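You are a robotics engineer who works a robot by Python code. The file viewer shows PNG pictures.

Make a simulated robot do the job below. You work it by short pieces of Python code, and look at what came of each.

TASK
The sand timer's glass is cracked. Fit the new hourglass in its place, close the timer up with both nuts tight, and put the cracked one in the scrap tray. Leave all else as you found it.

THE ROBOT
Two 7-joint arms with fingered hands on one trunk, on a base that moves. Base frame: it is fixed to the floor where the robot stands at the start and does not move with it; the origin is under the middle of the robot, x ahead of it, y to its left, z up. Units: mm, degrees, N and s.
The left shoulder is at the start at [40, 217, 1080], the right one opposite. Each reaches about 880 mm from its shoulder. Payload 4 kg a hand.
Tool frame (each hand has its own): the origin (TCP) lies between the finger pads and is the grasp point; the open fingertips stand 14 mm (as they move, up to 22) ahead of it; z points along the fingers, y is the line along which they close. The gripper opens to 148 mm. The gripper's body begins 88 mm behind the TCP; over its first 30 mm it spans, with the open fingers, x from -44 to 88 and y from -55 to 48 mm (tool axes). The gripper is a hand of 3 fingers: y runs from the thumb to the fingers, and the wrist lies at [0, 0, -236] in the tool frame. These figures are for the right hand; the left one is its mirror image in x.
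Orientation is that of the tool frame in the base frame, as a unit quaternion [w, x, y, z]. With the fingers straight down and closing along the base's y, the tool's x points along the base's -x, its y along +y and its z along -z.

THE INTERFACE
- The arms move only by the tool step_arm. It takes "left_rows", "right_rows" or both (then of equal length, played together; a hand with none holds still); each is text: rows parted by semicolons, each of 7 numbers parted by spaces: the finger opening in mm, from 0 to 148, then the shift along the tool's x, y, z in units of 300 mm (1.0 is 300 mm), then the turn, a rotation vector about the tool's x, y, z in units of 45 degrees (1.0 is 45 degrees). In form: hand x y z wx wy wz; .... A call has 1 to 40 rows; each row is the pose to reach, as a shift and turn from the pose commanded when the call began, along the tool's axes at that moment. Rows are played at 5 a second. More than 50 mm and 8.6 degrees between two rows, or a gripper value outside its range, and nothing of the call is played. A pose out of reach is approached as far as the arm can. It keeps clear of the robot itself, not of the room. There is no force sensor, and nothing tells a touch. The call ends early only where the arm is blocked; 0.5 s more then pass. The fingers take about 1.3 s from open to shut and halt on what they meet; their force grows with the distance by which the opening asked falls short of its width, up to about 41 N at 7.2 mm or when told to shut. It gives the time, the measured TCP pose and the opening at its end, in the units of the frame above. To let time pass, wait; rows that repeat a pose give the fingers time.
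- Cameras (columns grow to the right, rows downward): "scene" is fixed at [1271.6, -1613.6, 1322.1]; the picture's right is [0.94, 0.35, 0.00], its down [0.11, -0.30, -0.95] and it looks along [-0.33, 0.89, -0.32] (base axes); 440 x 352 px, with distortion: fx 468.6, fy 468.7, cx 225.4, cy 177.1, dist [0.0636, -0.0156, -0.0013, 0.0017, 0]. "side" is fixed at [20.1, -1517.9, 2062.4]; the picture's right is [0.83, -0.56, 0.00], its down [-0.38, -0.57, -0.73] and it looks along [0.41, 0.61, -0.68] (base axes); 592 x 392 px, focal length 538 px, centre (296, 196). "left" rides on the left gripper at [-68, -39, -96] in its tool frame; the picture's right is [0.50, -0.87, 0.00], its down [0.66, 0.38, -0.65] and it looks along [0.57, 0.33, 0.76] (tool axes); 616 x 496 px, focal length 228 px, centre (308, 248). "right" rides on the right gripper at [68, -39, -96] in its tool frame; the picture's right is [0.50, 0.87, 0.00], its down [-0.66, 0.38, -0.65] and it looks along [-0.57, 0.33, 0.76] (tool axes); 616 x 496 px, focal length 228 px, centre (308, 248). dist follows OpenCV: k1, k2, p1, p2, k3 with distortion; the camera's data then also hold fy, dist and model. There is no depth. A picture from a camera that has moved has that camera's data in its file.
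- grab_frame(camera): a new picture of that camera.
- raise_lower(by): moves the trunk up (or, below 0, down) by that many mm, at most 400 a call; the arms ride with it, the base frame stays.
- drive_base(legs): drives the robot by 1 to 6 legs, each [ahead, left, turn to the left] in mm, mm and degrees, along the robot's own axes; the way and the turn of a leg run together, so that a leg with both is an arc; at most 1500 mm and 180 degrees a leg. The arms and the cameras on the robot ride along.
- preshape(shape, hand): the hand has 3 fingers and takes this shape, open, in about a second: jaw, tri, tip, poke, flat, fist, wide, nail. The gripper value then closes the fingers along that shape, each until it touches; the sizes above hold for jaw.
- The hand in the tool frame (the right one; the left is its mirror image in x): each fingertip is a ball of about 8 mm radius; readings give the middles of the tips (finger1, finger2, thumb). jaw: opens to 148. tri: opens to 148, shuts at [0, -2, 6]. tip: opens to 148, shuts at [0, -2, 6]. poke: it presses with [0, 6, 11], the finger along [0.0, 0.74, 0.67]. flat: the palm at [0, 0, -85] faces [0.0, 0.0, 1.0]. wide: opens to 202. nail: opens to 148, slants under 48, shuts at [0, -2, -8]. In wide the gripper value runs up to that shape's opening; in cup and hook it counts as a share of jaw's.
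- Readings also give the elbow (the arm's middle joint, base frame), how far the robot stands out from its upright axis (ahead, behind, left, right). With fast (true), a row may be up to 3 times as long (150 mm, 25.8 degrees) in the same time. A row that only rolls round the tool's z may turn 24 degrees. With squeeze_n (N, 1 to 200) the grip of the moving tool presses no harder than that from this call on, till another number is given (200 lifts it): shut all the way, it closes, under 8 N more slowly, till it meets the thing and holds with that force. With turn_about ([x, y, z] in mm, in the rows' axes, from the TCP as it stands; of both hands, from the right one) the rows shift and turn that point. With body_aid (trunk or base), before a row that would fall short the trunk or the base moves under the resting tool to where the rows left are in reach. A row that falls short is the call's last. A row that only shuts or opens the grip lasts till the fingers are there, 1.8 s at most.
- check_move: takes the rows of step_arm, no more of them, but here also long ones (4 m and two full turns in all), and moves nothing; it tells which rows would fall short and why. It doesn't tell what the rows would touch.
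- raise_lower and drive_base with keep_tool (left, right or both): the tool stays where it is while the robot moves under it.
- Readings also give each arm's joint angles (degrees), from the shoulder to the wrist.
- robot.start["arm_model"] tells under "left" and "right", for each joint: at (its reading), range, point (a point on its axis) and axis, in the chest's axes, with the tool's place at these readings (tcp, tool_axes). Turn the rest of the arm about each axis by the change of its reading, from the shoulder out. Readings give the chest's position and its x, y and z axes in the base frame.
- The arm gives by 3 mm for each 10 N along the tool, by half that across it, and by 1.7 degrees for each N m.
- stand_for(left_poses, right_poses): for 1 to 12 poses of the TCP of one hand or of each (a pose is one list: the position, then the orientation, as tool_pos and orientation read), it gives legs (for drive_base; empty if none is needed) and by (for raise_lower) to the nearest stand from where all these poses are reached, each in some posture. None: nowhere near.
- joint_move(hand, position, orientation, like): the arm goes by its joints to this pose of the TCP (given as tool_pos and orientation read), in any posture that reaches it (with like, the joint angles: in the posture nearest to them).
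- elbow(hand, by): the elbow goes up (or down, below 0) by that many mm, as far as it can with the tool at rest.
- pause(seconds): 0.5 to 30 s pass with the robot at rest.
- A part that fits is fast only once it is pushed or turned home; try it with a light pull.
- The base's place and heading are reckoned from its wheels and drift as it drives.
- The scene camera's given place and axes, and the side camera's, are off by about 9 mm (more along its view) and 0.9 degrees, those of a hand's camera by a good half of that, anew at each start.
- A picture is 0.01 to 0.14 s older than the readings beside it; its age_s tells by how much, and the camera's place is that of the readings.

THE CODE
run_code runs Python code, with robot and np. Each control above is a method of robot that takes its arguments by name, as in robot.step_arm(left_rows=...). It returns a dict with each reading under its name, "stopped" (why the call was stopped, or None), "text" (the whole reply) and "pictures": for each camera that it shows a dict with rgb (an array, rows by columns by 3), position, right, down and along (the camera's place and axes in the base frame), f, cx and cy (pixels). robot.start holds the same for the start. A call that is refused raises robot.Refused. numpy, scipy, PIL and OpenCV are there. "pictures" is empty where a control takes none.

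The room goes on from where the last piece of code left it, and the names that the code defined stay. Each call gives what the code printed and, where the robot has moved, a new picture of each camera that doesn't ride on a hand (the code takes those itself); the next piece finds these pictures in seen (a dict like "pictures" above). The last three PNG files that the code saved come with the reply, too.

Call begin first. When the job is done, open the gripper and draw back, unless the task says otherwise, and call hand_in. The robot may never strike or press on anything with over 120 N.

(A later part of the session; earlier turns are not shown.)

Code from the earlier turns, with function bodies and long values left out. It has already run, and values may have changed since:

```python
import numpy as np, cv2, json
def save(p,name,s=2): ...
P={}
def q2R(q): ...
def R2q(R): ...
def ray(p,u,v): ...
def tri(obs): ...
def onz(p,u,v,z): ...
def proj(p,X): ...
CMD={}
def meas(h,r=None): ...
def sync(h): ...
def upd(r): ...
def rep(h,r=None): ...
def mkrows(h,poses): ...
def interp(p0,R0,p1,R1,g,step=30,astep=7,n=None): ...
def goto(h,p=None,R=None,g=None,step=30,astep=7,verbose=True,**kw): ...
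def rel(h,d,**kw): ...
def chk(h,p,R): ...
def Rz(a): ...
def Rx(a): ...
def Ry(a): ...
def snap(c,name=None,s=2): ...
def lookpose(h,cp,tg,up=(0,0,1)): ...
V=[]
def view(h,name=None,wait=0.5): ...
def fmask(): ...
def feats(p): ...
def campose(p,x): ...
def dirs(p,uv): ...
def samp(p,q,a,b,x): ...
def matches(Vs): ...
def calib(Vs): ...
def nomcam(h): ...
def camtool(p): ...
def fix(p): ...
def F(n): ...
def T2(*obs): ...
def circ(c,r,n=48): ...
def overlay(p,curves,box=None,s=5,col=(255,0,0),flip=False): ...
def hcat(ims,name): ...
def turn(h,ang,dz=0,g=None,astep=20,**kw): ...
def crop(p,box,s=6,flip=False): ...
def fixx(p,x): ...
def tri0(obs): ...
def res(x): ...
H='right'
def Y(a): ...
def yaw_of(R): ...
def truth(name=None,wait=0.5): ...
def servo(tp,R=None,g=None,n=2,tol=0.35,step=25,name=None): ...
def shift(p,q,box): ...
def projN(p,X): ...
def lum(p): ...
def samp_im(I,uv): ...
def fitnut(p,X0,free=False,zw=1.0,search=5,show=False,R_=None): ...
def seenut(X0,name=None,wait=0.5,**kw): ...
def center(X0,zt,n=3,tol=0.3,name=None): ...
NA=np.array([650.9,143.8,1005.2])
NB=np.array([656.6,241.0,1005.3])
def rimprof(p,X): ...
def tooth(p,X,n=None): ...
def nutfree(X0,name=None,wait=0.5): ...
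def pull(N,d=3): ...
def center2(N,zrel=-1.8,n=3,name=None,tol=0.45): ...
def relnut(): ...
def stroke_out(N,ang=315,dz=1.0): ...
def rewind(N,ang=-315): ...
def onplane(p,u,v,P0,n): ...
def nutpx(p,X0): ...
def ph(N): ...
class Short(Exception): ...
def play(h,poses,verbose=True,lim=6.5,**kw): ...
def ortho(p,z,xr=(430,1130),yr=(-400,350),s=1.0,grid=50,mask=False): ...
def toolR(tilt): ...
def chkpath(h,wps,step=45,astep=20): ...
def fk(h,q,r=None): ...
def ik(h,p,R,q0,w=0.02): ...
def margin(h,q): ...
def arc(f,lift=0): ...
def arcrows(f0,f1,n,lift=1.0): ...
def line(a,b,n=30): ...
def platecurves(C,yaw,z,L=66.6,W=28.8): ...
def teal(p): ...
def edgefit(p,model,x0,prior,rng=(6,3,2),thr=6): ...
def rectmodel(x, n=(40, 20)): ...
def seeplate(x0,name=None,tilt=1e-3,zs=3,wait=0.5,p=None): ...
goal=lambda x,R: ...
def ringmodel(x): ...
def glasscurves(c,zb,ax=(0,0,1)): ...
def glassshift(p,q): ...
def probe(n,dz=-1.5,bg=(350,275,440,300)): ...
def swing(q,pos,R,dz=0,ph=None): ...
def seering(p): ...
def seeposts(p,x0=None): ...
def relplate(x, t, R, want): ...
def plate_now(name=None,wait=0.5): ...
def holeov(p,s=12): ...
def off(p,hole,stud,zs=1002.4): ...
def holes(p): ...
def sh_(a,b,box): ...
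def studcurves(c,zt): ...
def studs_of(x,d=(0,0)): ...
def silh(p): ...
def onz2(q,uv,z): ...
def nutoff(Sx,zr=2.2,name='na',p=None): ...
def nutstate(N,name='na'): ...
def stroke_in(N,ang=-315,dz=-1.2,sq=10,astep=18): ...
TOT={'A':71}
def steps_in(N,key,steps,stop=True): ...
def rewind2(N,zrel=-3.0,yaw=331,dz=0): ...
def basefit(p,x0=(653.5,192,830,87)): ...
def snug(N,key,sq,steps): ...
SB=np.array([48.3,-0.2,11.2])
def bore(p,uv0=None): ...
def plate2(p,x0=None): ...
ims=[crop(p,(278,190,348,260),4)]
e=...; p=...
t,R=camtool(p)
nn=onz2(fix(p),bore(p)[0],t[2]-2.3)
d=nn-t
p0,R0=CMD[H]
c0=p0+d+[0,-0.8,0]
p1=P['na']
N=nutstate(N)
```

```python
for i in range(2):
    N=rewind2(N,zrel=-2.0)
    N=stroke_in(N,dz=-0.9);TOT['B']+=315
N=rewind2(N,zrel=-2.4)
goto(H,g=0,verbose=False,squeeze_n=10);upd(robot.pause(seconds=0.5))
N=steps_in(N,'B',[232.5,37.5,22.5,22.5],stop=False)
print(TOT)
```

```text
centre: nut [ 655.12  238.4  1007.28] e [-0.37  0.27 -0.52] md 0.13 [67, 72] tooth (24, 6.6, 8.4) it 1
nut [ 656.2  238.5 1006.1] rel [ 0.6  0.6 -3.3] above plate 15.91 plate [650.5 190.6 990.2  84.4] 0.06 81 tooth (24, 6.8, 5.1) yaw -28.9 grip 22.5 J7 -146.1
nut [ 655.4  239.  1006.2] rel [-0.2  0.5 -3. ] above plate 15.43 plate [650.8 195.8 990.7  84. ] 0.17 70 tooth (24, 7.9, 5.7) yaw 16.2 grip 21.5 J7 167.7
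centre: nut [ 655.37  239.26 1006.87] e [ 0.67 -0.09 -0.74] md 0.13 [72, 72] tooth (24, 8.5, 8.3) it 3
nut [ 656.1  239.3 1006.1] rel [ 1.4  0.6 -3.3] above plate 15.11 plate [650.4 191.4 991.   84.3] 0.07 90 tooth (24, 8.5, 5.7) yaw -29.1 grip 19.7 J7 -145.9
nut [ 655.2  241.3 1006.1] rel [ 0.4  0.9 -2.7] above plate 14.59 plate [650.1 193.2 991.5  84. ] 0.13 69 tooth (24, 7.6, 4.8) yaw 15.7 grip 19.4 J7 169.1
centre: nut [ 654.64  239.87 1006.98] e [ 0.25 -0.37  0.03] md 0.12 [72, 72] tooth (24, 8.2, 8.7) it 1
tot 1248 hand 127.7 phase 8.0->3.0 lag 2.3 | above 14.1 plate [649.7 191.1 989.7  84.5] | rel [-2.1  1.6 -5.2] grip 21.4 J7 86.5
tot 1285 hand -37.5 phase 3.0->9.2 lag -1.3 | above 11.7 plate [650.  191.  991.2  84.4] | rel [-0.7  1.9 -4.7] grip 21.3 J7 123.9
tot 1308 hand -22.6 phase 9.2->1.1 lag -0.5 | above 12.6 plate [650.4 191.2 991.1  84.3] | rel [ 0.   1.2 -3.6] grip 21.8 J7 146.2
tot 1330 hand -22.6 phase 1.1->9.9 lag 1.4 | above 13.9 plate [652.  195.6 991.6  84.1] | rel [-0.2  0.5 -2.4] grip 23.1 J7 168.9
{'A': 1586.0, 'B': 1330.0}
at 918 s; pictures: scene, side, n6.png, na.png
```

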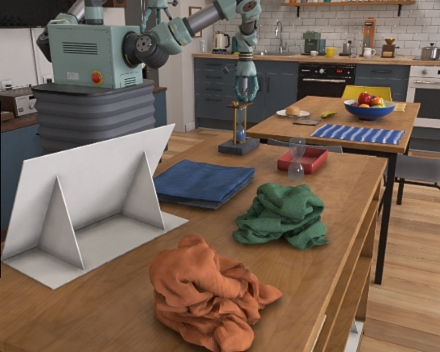

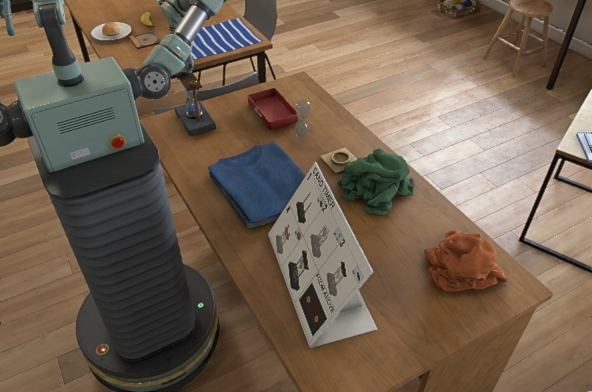

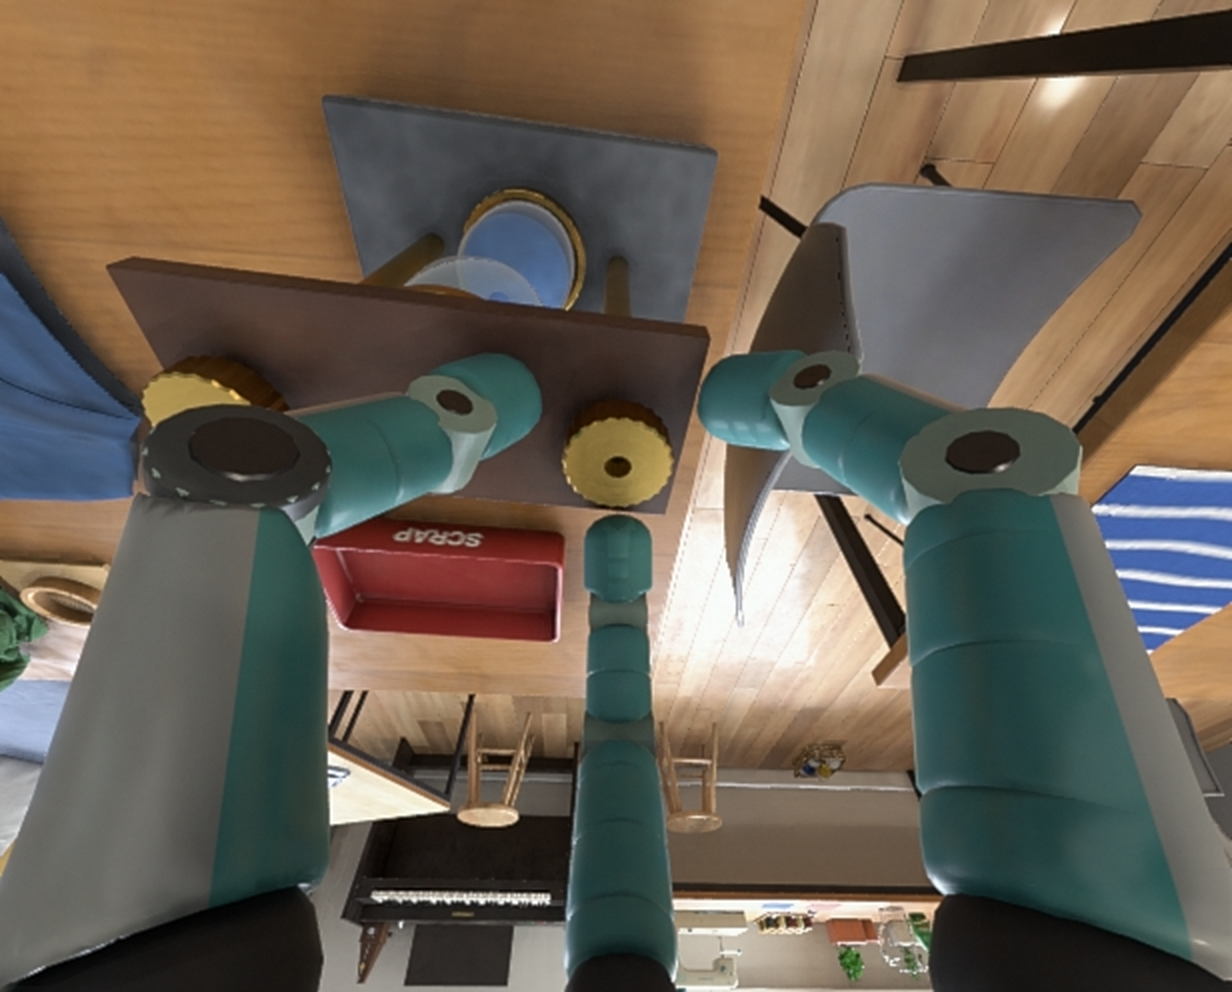

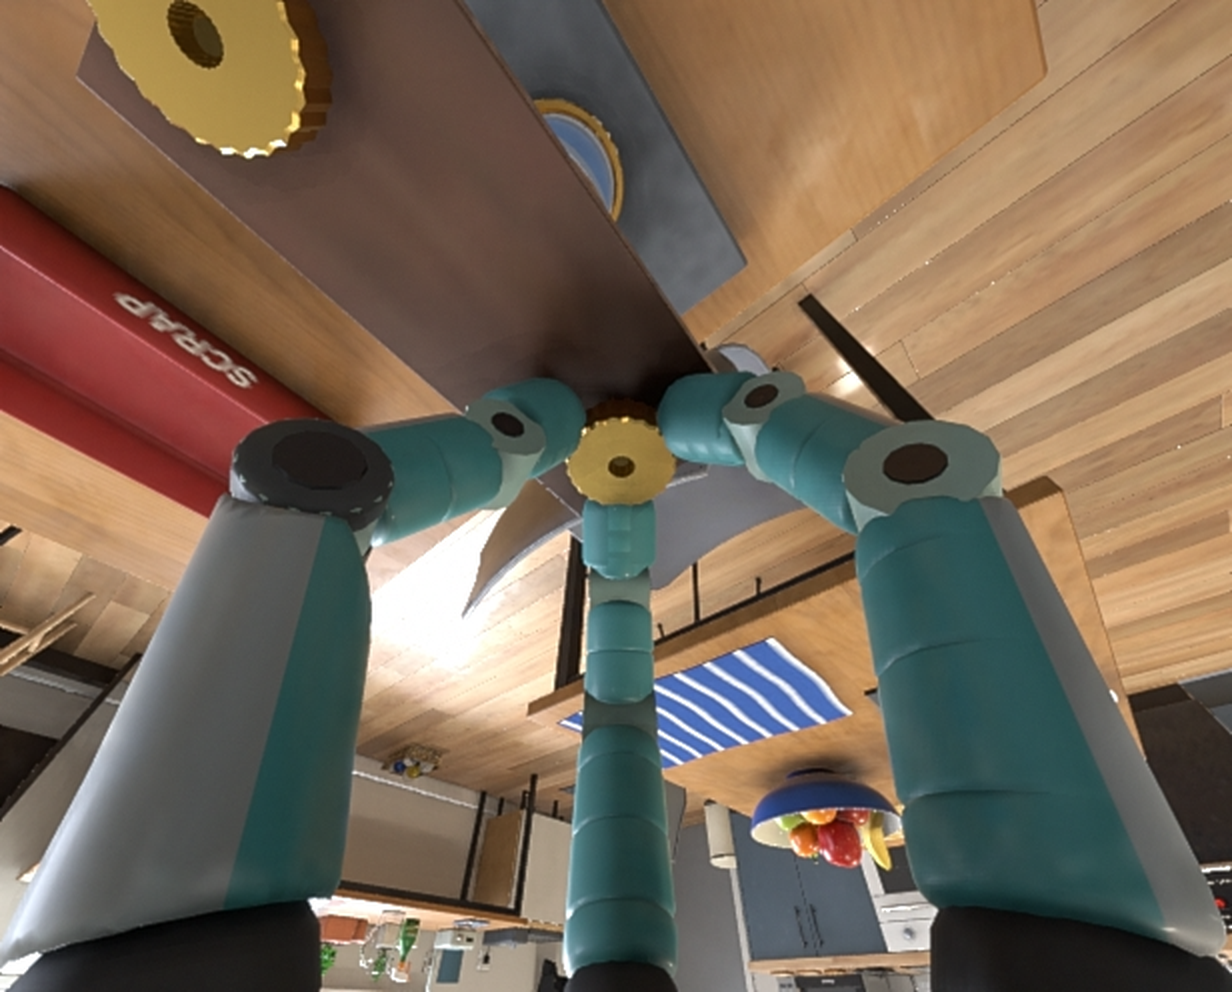

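```python
N=rewind2(N,zrel=-2.6)
goto(H,g=0,verbose=False,squeeze_n=10);upd(robot.pause(seconds=1.0))
N=steps_in(N,'B',[22.5,22.5,22.5,22.5,7.5],stop=False);print(P['na']['tips'].ravel())
N=rewind2(N,zrel=-2.6);N=nutstate(N)
```

```text
centre: nut [ 655.13  240.51 1006.85] e [-0.02 -0.21  0.23] md 0.11 [72, 72] tooth (24, 10.5, 9.2) it 1
tot 1352 hand -22.4 phase 10.1->5.5 lag 2.8 | above 13.7 plate [651.2 192.5 990.8  84.3] | rel [ 0.  -0.2 -2.7] grip 22.8 J7 -123.7
tot 1375 hand -22.5 phase 5.5->11.2 lag -1.8 | above 13.8 plate [649.9 191.5 991.2  84.1] | rel [-0.2 -0.8 -2.8] grip 21.6 J7 -101.1
tot 1398 hand -22.6 phase 11.2->3.8 lag 0.2 | above 15.0 plate [650.8 191.4 991.5  84.4] | rel [-0.7  0.2 -1.7] grip 21.6 J7 -78.3
tot 1420 hand -22.6 phase 3.8->12.1 lag 0.9 | above 15.2 plate [650.7 191.5 991.5  84.3] | rel [ 0.1  0.7 -0.4] grip 23.2 J7 -55.3
tot 1428 hand -7.2 phase 12.1->3.6 lag -1.3 | above 15.0 plate [650.7 191.9 991.   84.3] | rel [-0.2  0.7 -1.1] grip 22.7 J7 -48.3
[ 15.2  10.5   5.6 -17.4   8.8   4.7   0.4 -18.8   6.3]
centre: nut [ 655.21  239.79 1004.95] e [-0.2   0.52  0.68] md 0.13 [72, 72] tooth (24, 3.4, 9.0) it 0
nut [ 655.2  239.8 1005. ] rel [-0.2  0.5 -1.9] above plate 14.21 plate [650.4 191.9 990.8  84.3] 0.07 103 tooth (24, 3.4, 9.1) yaw -29.1 grip 44.7 J7 -145.7
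at 938 s; pictures: scene, side, n6.png, na.png
```

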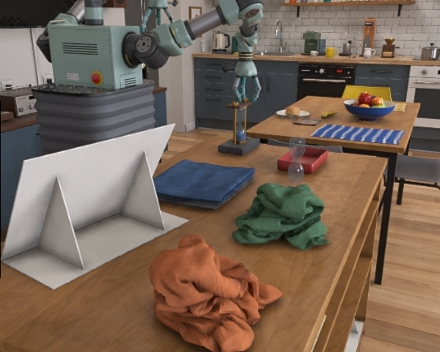

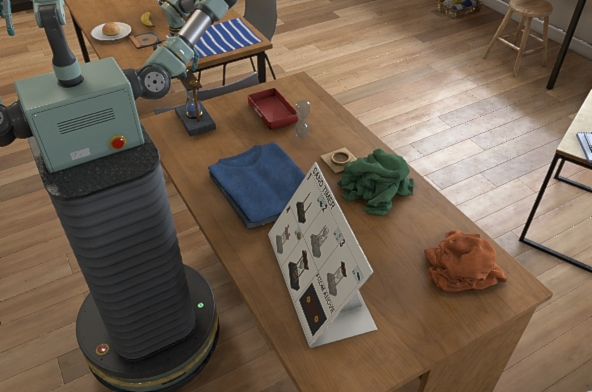

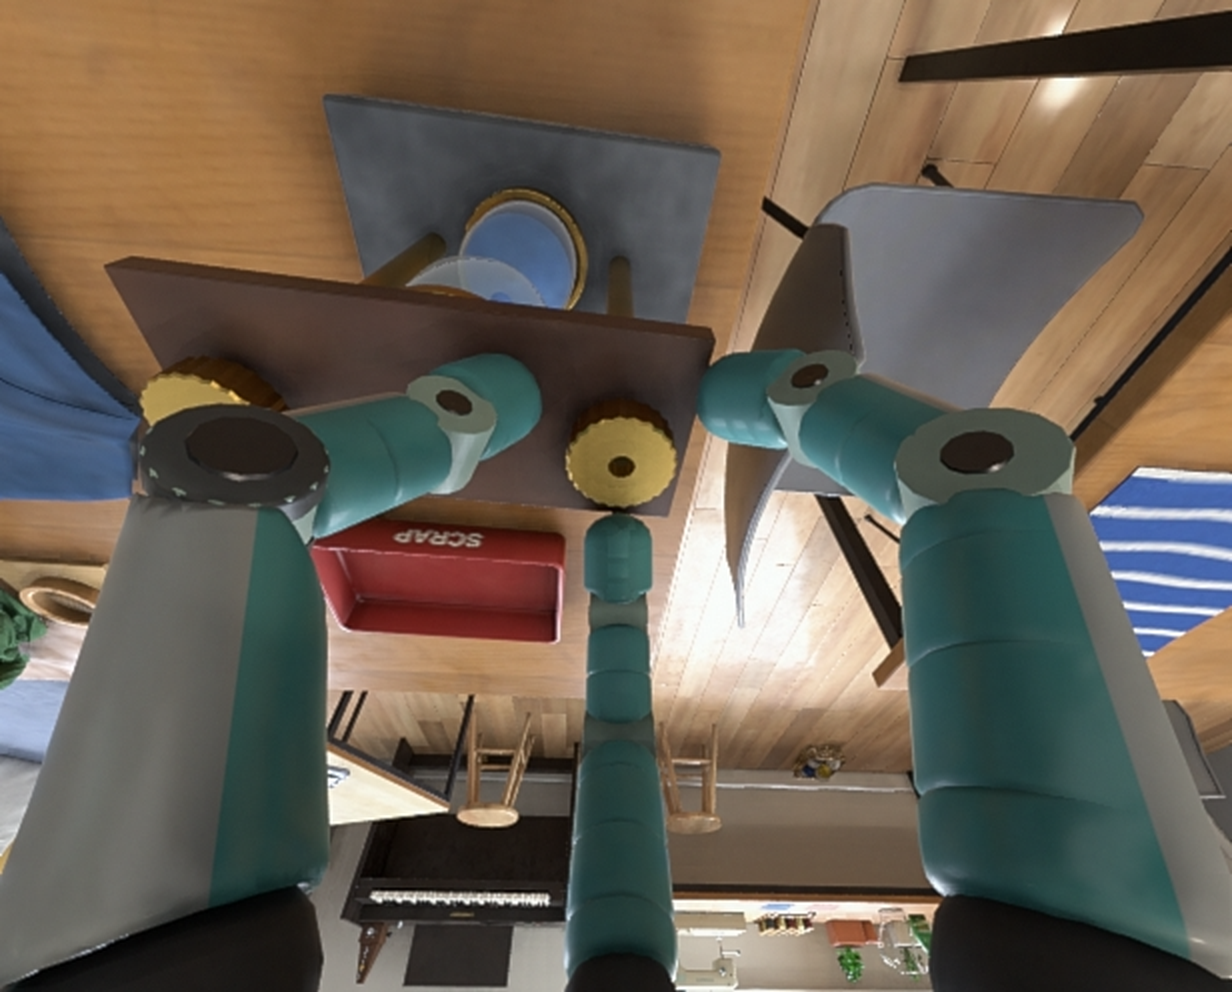

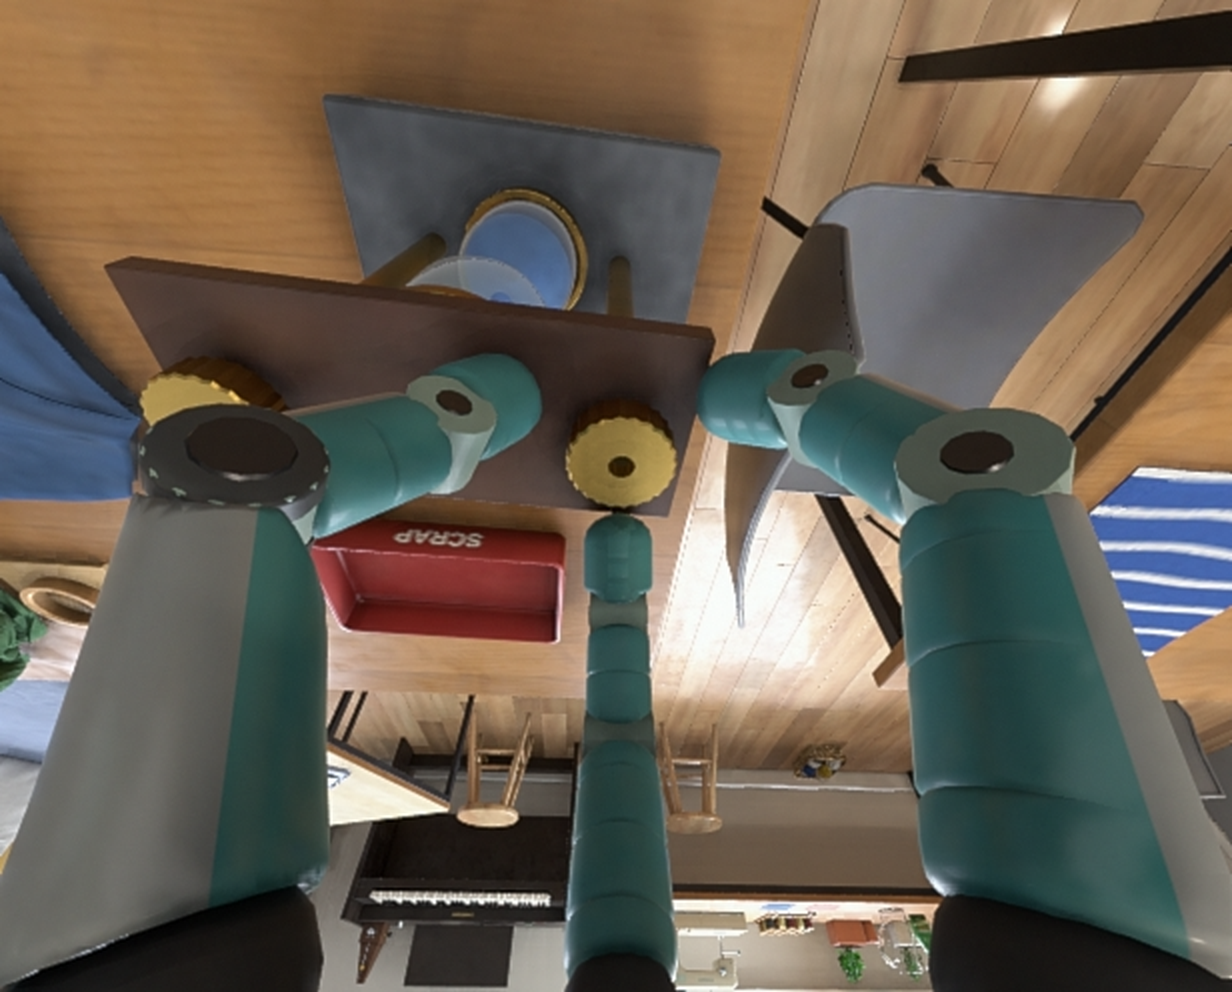

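```python
ADV={'A':0,'B':0}
def tighten(N,key,sq,n=10,s=7,maxlag=9):
    p,X,t,md,nn=nutfree(N);aopen=tooth(p,X,24)[1]
    goto(H,g=0,verbose=False,squeeze_n=sq);upd(robot.pause(seconds=0.6))
    p,X,t,md,nn=nutfree(X);a0=tooth(p,X,24)[1];y0=yaw_of(camtool(p)[1]);b0=bore(p)[0];cum=0;out=[];adv=0
    for i in range(n):
        turn(H,-s,dz=0,astep=7,verbose=False)
        p,X,t,md,nn=nutfree(X,'na',wait=0);a=tooth(p,X,24)[1];y=yaw_of(camtool(p)[1]);dy=(y-y0+180)%360-180
        da=((a-a0)+11)%15-11;cum+=da-dy;adv+=da;db=np.linalg.norm(bore(p)[0]-b0);a0,y0=a,y
        out.append('%.1f/%.1f(%.1f)'%(da,dy,db))
        if cum>maxlag or db>4: break
    tips=p['tips'].ravel()
    print(key,'sq',sq,'nut/hand(px):',' '.join(out),'| advance %.1f lag %.1f'%(adv,cum),'tips',tips)
    X=rewind2(N,zrel=-2.6);X=nutstate(X);ADV[key]+=adv
    return X,adv,cum
N,adv,cum=tighten(N,'B',10)
```

```text
B sq 10 nut/hand(px): -3.9/-7.0(0.4) -7.3/-6.7(0.4) -5.9/-7.0(1.0) -6.4/-6.9(0.9) -6.3/-7.2(0.7) -5.3/-6.7(1.1) -7.0/-7.0(0.8) -5.1/-6.9(1.0) -6.0/-7.1(1.2) | advance -53.2 lag 9.5 tips [ 17.4   9.8   4.1 -16.    7.6   4.7  -0.9 -17.8   4.6]
centre: nut [ 656.6   239.4  1005.09] e [-0.48  0.08  0.44] md 0.13 [72, 72] tooth (24, 9.1, 9.8) it 0
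nut [ 656.6  239.3 1005. ] rel [-0.4  0.  -2.2] above plate 14.10 plate [651.9 191.4 990.9  84.3] 0.07 105 tooth (24, 9.2, 9.8) yaw -29.3 grip 44.2 J7 -145.6
at 952 s; pictures: scene, side, n6.png, na.png
```

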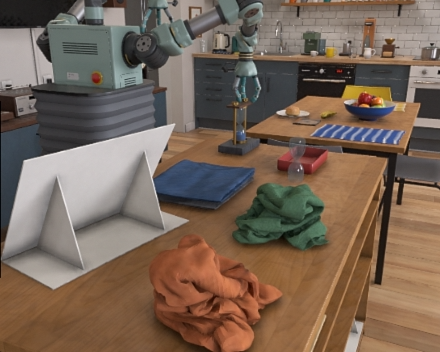

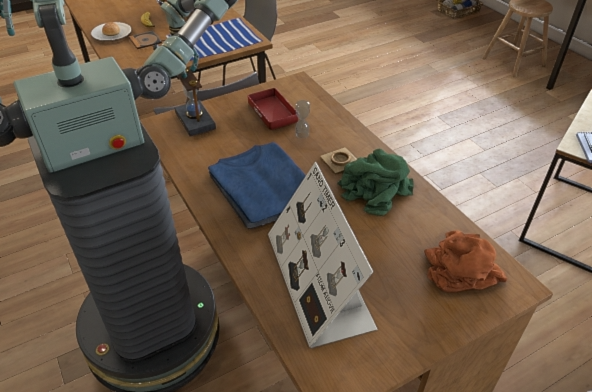

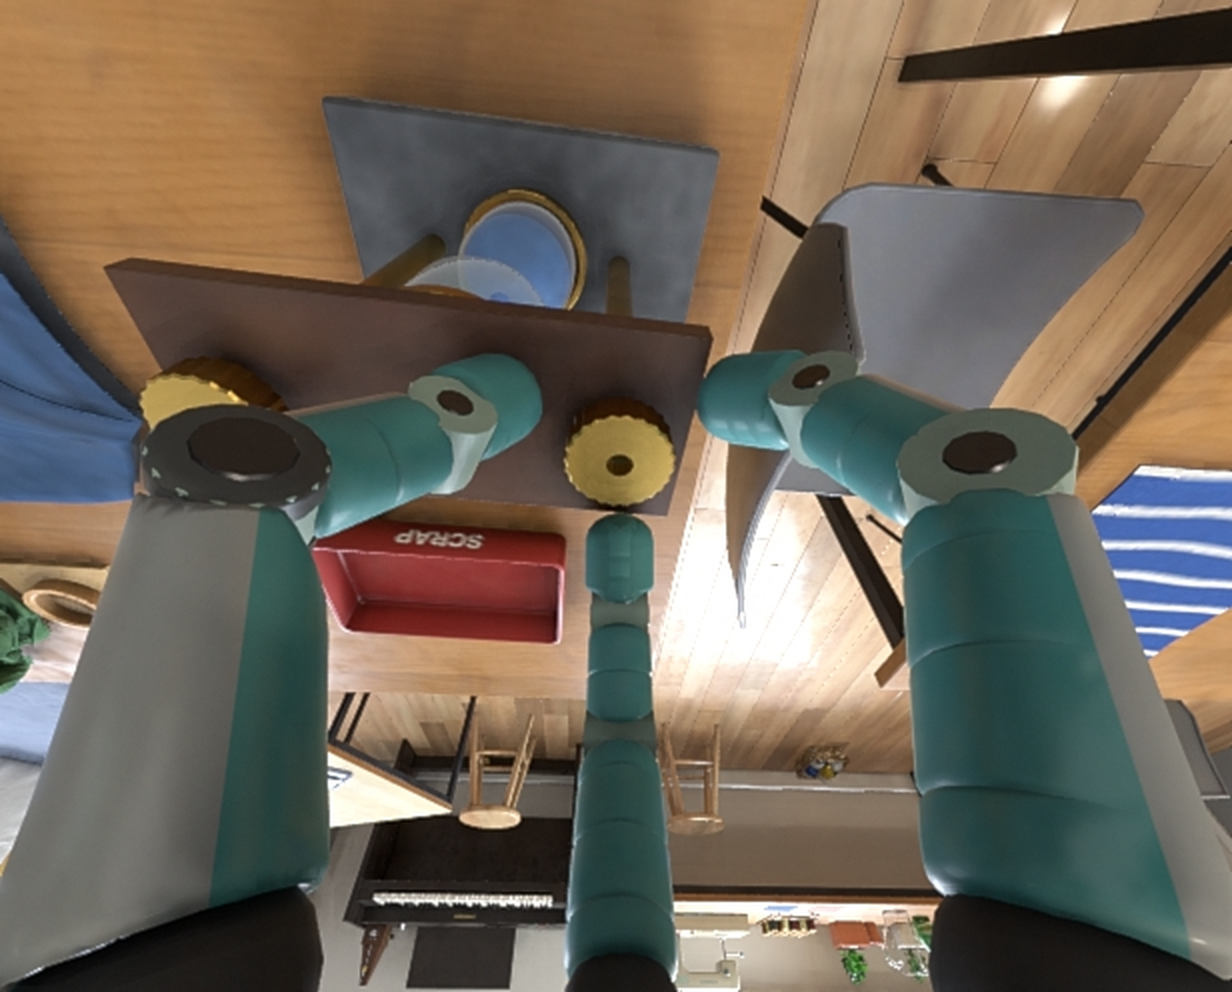

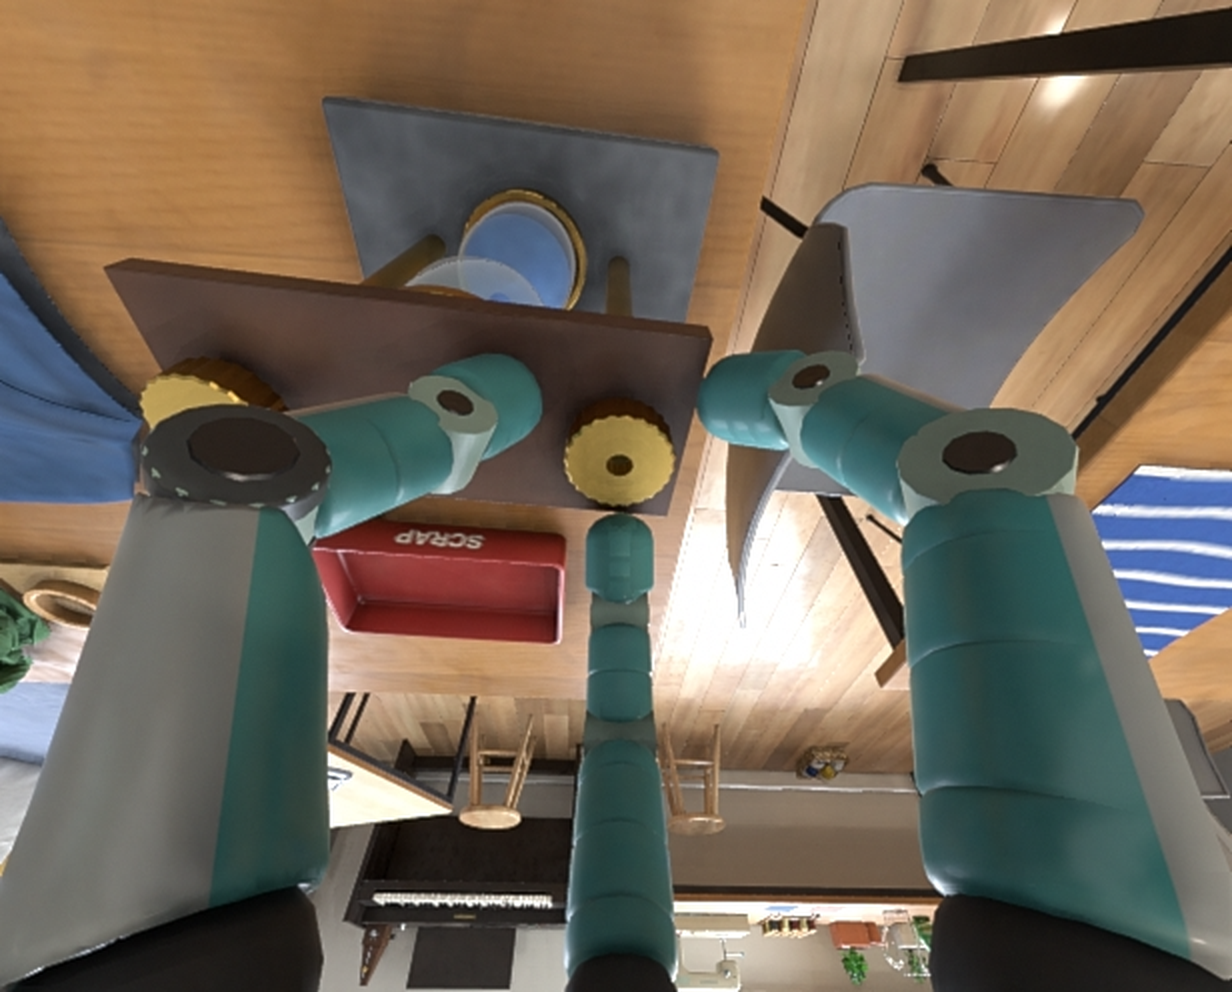

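```python
N,adv,cum=tighten(N,'B',10,maxlag=12)
if adv<-12: N,adv,cum=tighten(N,'B',10,maxlag=12)
print(ADV)
```

```text
B sq 10 nut/hand(px): 0.1/-6.5(0.3) -2.6/-7.2(0.4) -8.2/-6.6(0.5) -7.6/-7.1(0.5) -4.4/-6.8(1.3) -4.9/-7.0(1.3) | advance -27.6 lag 13.7 tips [ 17.7   8.4   4.1 -16.7   7.6   5.8   0.  -18.2   4.6]
centre: nut [ 655.58  241.5  1005.  ] e [-0.2  -0.07  0.62] md 0.1 [72, 72] tooth (24, 11.6, 9.2) it 0
nut [ 655.6  241.4 1005. ] rel [-0.2 -0.1 -2. ] above plate 13.91 plate [650.8 193.5 991.1  84.3] 0.08 107 tooth (24, 11.5, 9.2) yaw -29.0 grip 43.8 J7 -145.9
B sq 10 nut/hand(px): 0.1/-6.7(0.3) 0.2/-7.1(0.4) | advance 0.3 lag 14.1 tips [ 16.8   6.    4.8 -16.3  11.    3.1  -0.1 -18.    5.1]
centre: nut [ 654.12  240.16 1005.34] e [0.07 0.35 0.66] md 0.1 [72, 72] tooth (24, 11.2, 8.6) it 1
nut [ 654.2  240.1 1005.4] rel [ 0.   0.3 -2. ] above plate 14.14 plate [649.5 192.2 991.3  84.2] 0.06 99 tooth (24, 11.1, 8.0) yaw -29.1 grip 44.6 J7 -146.0
{'A': 0, 'B': -80.49999999999999}
at 971 s; pictures: scene, side, n6.png, na.png
```

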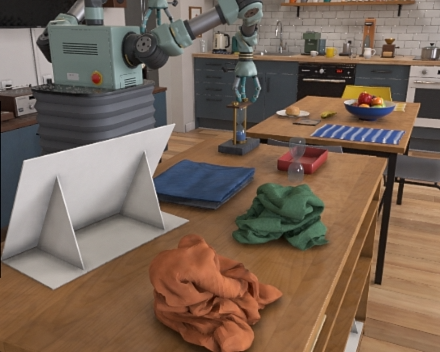

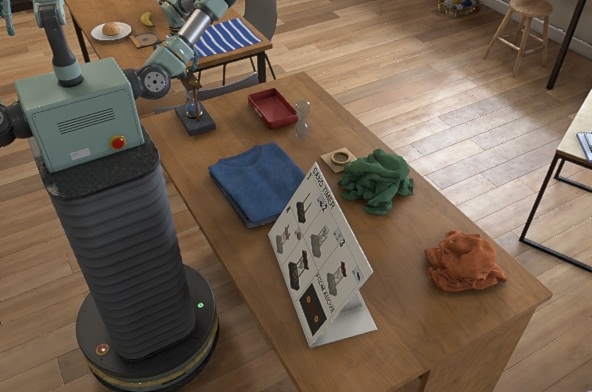

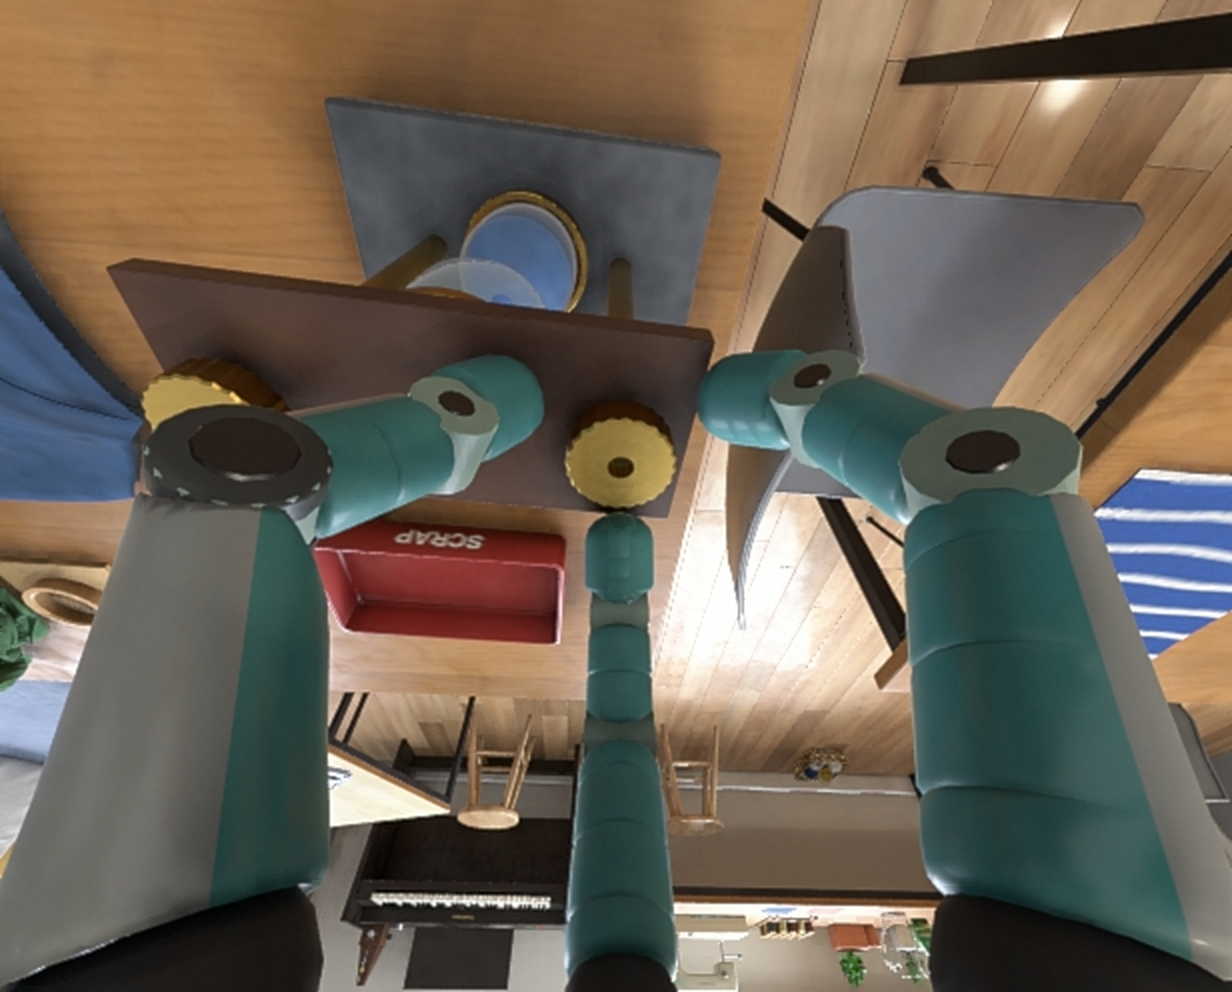

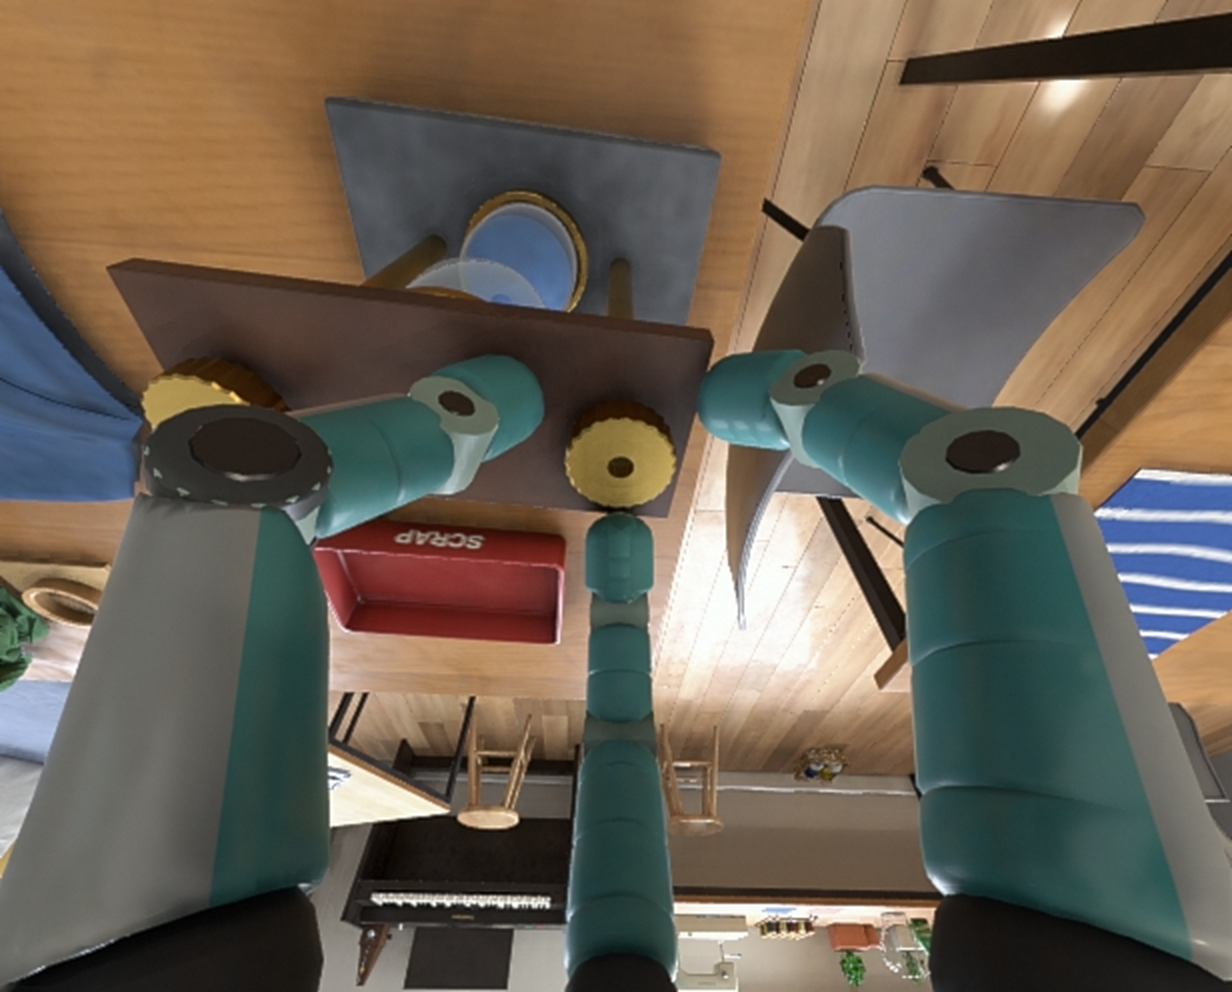

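```python
cnt={'A':0,'B':0}
for i,q in enumerate(V):
    if q.get('hand')!='right' or 'tips' not in q: continue
    t,R=camtool(q)
    for key,Nn in (('A',NA),('B',NB)):
        if np.linalg.norm(t[:2]-Nn[:2])<4 and abs(t[2]-1007)<5 and cnt[key]<16:
            X=fitnut(q,Nn)[0];X=fitnut(q,X,free=True,search=0)[0];cnt[key]+=1
            print(i,key,'yaw %.1f'%yaw_of(R),tooth(q,X,24),(X-t).round(1),X.round(1),q['tips'].ravel())
    if min(cnt.values())>=16: break
```

```text
23 A yaw 30.2 (24, 2.1, 8.6) [ 0.8 -0.3 -5.5] [ 650.4  144.2 1005.2] [ 28.5  17.3   6.4 -27.   16.4   5.6  -0.7 -32.8   5.7]
24 A yaw 30.1 (24, 2.1, 7.7) [-0.6 -0.3 -5. ] [ 650.7  143.3 1005.5] [ 28.5  17.3   6.4 -27.   16.4   5.6  -0.7 -32.8   5.7]
25 A yaw 30.2 (24, 2.0, 8.3) [ 0.4 -0.3 -4.6] [ 651.4  145.2 1005.3] [ 28.5  17.3   6.4 -27.   16.4   5.6  -0.7 -32.8   5.7]
26 A yaw 30.2 (24, 1.8, 8.2) [-0.1  0.1 -2. ] [ 651.9  143.6 1004.6] [ 28.5  17.3   6.4 -28.1  17.1   6.3  -0.7 -32.8   5.7]
27 A yaw 30.1 (24, 2.1, 4.4) [-0.1  0.6 -2.5] [ 650.8  146.  1003.8] [ 15.9  10.    4.7 -14.3   9.4   4.3   0.1 -18.3   5.4]
28 A yaw 49.8 (24, 4.9, 5.4) [-0.4  0.8 -2.6] [ 651.5  145.2 1004.5] [ 15.9  10.    4.7 -14.3   9.4   4.3   0.5 -18.1   5.3]
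29 A yaw 54.7 (24, 10.8, 6.0) [-0.5  1.3 -2.8] [ 650.9  145.5 1003.1] [ 15.9  10.    4.7 -14.3   9.4   4.3   0.5 -18.1   5.3]
30 A yaw 59.8 (24, 1.2, 6.1) [-0.5  0.9 -2.9] [ 651.3  144.7 1003.6] [ 15.9  10.    4.7 -14.3   9.4   4.3   0.5 -18.1   5.3]
31 A yaw 65.4 (24, 8.3, 7.0) [-1.1  1.1 -3.2] [ 650.1  145.  1002.8] [ 15.9  10.    4.7 -14.8  10.5   4.7   0.5 -18.1   5.3]
32 A yaw 70.3 (24, 12.6, 6.5) [-1.   0.9 -3. ] [ 650.6  146.3 1003.9] [ 15.9  10.    4.7 -14.8  10.5   4.7   0.5 -18.1   5.3]
33 A yaw 157.1 (24, 6.5, 1.8) [-1.2 -0.6 -2.6] [ 650.1  143.  1005.6] [ 15.9  10.    4.7 -15.2   8.8   5.1   0.5 -18.1   5.3]
34 A yaw -115.9 (24, 7.7, 2.9) [0.4 1.8 0.5] [ 651.3  144.4 1007.7] [ 15.9  10.    4.7 -13.4   9.8   5.2   0.5 -18.1   5.3]
35 A yaw -29.0 (24, 2.9, 4.8) [ 0.1  0.6 -1.8] [ 651.8  143.9 1005.7] [ 15.9  10.    4.7 -14.5   9.5   5.7   0.5 -18.1   5.3]
36 A yaw -29.0 (24, 3.0, 4.8) [ 0.1  0.6 -1.9] [ 651.9  143.9 1005.6] [ 15.9  10.    4.7 -14.5   9.5   5.7   0.5 -18.1   5.3]
37 A yaw -29.1 (24, 2.9, 4.4) [ 0.4  0.7 -3.1] [ 651.4  143.4 1005.4] [ 15.9  10.    4.7 -14.5   9.5   5.7   0.5 -18.1   5.3]
38 A yaw 16.3 (24, 3.9, 6.4) [-0.2 -1.2 -2.3] [ 651.   143.9 1005.6] [ 26.2  15.    6.3 -24.8  15.3   6.    0.1 -31.    6.8]
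81 B yaw 24.7 (24, 1.8, 6.3) [ 0.3  0.4 -2. ] [ 657.8  239.4 1005.2] [ 26.8  15.8   6.6 -27.2  16.4   6.2   0.1 -30.9   6.3]
82 B yaw 24.7 (24, 1.5, 7.0) [ 1.1  1.5 -3.3] [ 658.6  240.5 1003.7] [ 17.1  10.1   6.5 -18.1  10.1   5.7   0.3 -20.2   6. ]
83 B yaw 28.5 (24, 2.5, 6.0) [ 0.9  1.6 -3.9] [ 656.7  241.4 1004.1] [ 17.1  10.1   6.5 -17.7  10.1   4.5   0.3 -20.2   6. ]
84 B yaw 32.0 (24, 2.6, 5.8) [ 0.8  1.5 -3.7] [ 657.3  240.1 1003.4] [ 17.1  10.1   6.5 -17.1  10.8   5.2   0.3 -20.2   6. ]
85 B yaw 32.0 (24, 2.9, 4.8) [ 0.9  1.4 -3.7] [ 657.2  240.2 1003.3] [ 17.1  10.1   6.5 -16.8   9.7   5.2   0.9 -18.6   5.7]
86 B yaw 35.4 (24, 3.6, 5.2) [ 1.1  1.8 -4. ] [ 657.3  240.8 1003.6] [ 15.8   9.8   6.1 -18.4  10.6   6.3   0.9 -18.6   5.7]
87 B yaw 38.8 (24, 6.8, 5.1) [ 0.9  1.7 -4.2] [ 657.2  240.9 1003.9] [ 15.8   9.8   6.1 -18.4  10.6   6.3   0.9 -18.6   5.7]
88 B yaw -26.1 (24, 2.4, 5.0) [ 1.9  0.3 -3.3] [ 658.7  240.  1004.6] [ 16.1   9.1   5.8 -17.    9.9   5.6   0.4 -17.7   6.2]
89 B yaw -26.1 (24, 2.3, 3.5) [ 1.6  0.4 -3.7] [ 657.7  239.5 1005.2] [ 16.1   9.1   5.8 -16.1   9.8   5.    0.4 -17.7   6.2]
90 B yaw 19.3 (24, 3.0, 6.8) [-0.3  0.3 -2.3] [ 656.4  239.4 1007.3] [ 26.4  14.7   6.1 -26.7  14.5   6.5   0.2 -30.3   6. ]
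91 B yaw -25.6 (24, 0.6, 2.9) [ 1.5  1.  -3.2] [ 658.4  239.  1007.1] [ 16.    9.2   5.1 -15.6   8.9   4.9   0.4 -16.5   6.3]
92 B yaw -25.8 (24, 1.4, 3.2) [ 1.4  1.  -3.8] [ 657.7  239.6 1005.7] [ 16.    9.2   5.1 -15.6   8.9   4.9   0.4 -16.5   6.3]
93 B yaw 19.1 (24, 1.6, 5.8) [-0.1  0.1 -2.3] [ 656.3  240.  1008.3] [ 26.2  14.7   5.6 -26.   15.2   5.6  -0.1 -30.4   5.9]
94 B yaw -26.0 (24, 0.7, 3.6) [ 1.4  0.5 -3.6] [ 657.8  238.4 1007.3] [ 16.1   9.    6.7 -15.9  10.4   5.1   0.6 -17.7   5.3]
95 B yaw -26.0 (24, 0.1, 4.0) [ 1.7  0.4 -4.2] [ 658.   239.8 1007.6] [ 16.1   9.    6.7 -15.9  10.4   5.1   0.6 -17.7   5.3]
96 B yaw 18.9 (24, 0.7, 5.9) [ 0.5 -0.1 -2.3] [ 656.8  239.9 1009. ] [ 25.6  14.4   5.8 -25.5  15.9   5.5  -0.5 -29.6   5.4]
at 971 s; pictures: none, as the robot has not moved
```

```python
N,adv,cum=tighten(N,'B',12,n=6,s=5,maxlag=16)
NB2=N.copy()
rel(H,[0,0,30],step=10,verbose=False)
NA2=np.array([646.0,144.2,1005.0])
goto(H,[NA2[0],NA2[1],1037],step=15,verbose=False)
goto(H,[NA2[0],NA2[1],1018],step=8,verbose=False)
p,X,t,md,n=nutfree(NA2,'na');print(X,X-t,md,n,tooth(p,X,24))
```

```text
B sq 12 nut/hand(px): -0.1/-4.8(0.8) -0.5/-4.6(0.9) 0.1/-5.0(0.2) -4.2/-5.2(0.6) -4.5/-5.1(1.2) -0.1/-4.6(1.6) | advance -9.3 lag 20.0 tips [ 16.6   9.3   4.9 -16.5   7.    5.6   0.5 -17.6   4.7]
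centre: nut [ 654.34  239.53 1005.55] e [ 0.06 -0.31 -0.73] md 0.11 [72, 72] tooth (24, 2.0, 8.5) it 2
nut [ 654.3  239.6 1005.7] rel [ 0.  -0.3 -3.2] above plate 13.94 plate [649.6 191.6 991.8  84.3] 0.07 102 tooth (24, 2.0, 8.9) yaw -29.3 grip 45.8 J7 -145.8
[ 647.68218929  144.59510015 1003.8228997 ] [  0.09245612   0.07325174 -12.77776813] 0.07 [67, 72] (24, 14.5, 6.2)
at 990 s; pictures: scene, side, n6.png, na.png
```

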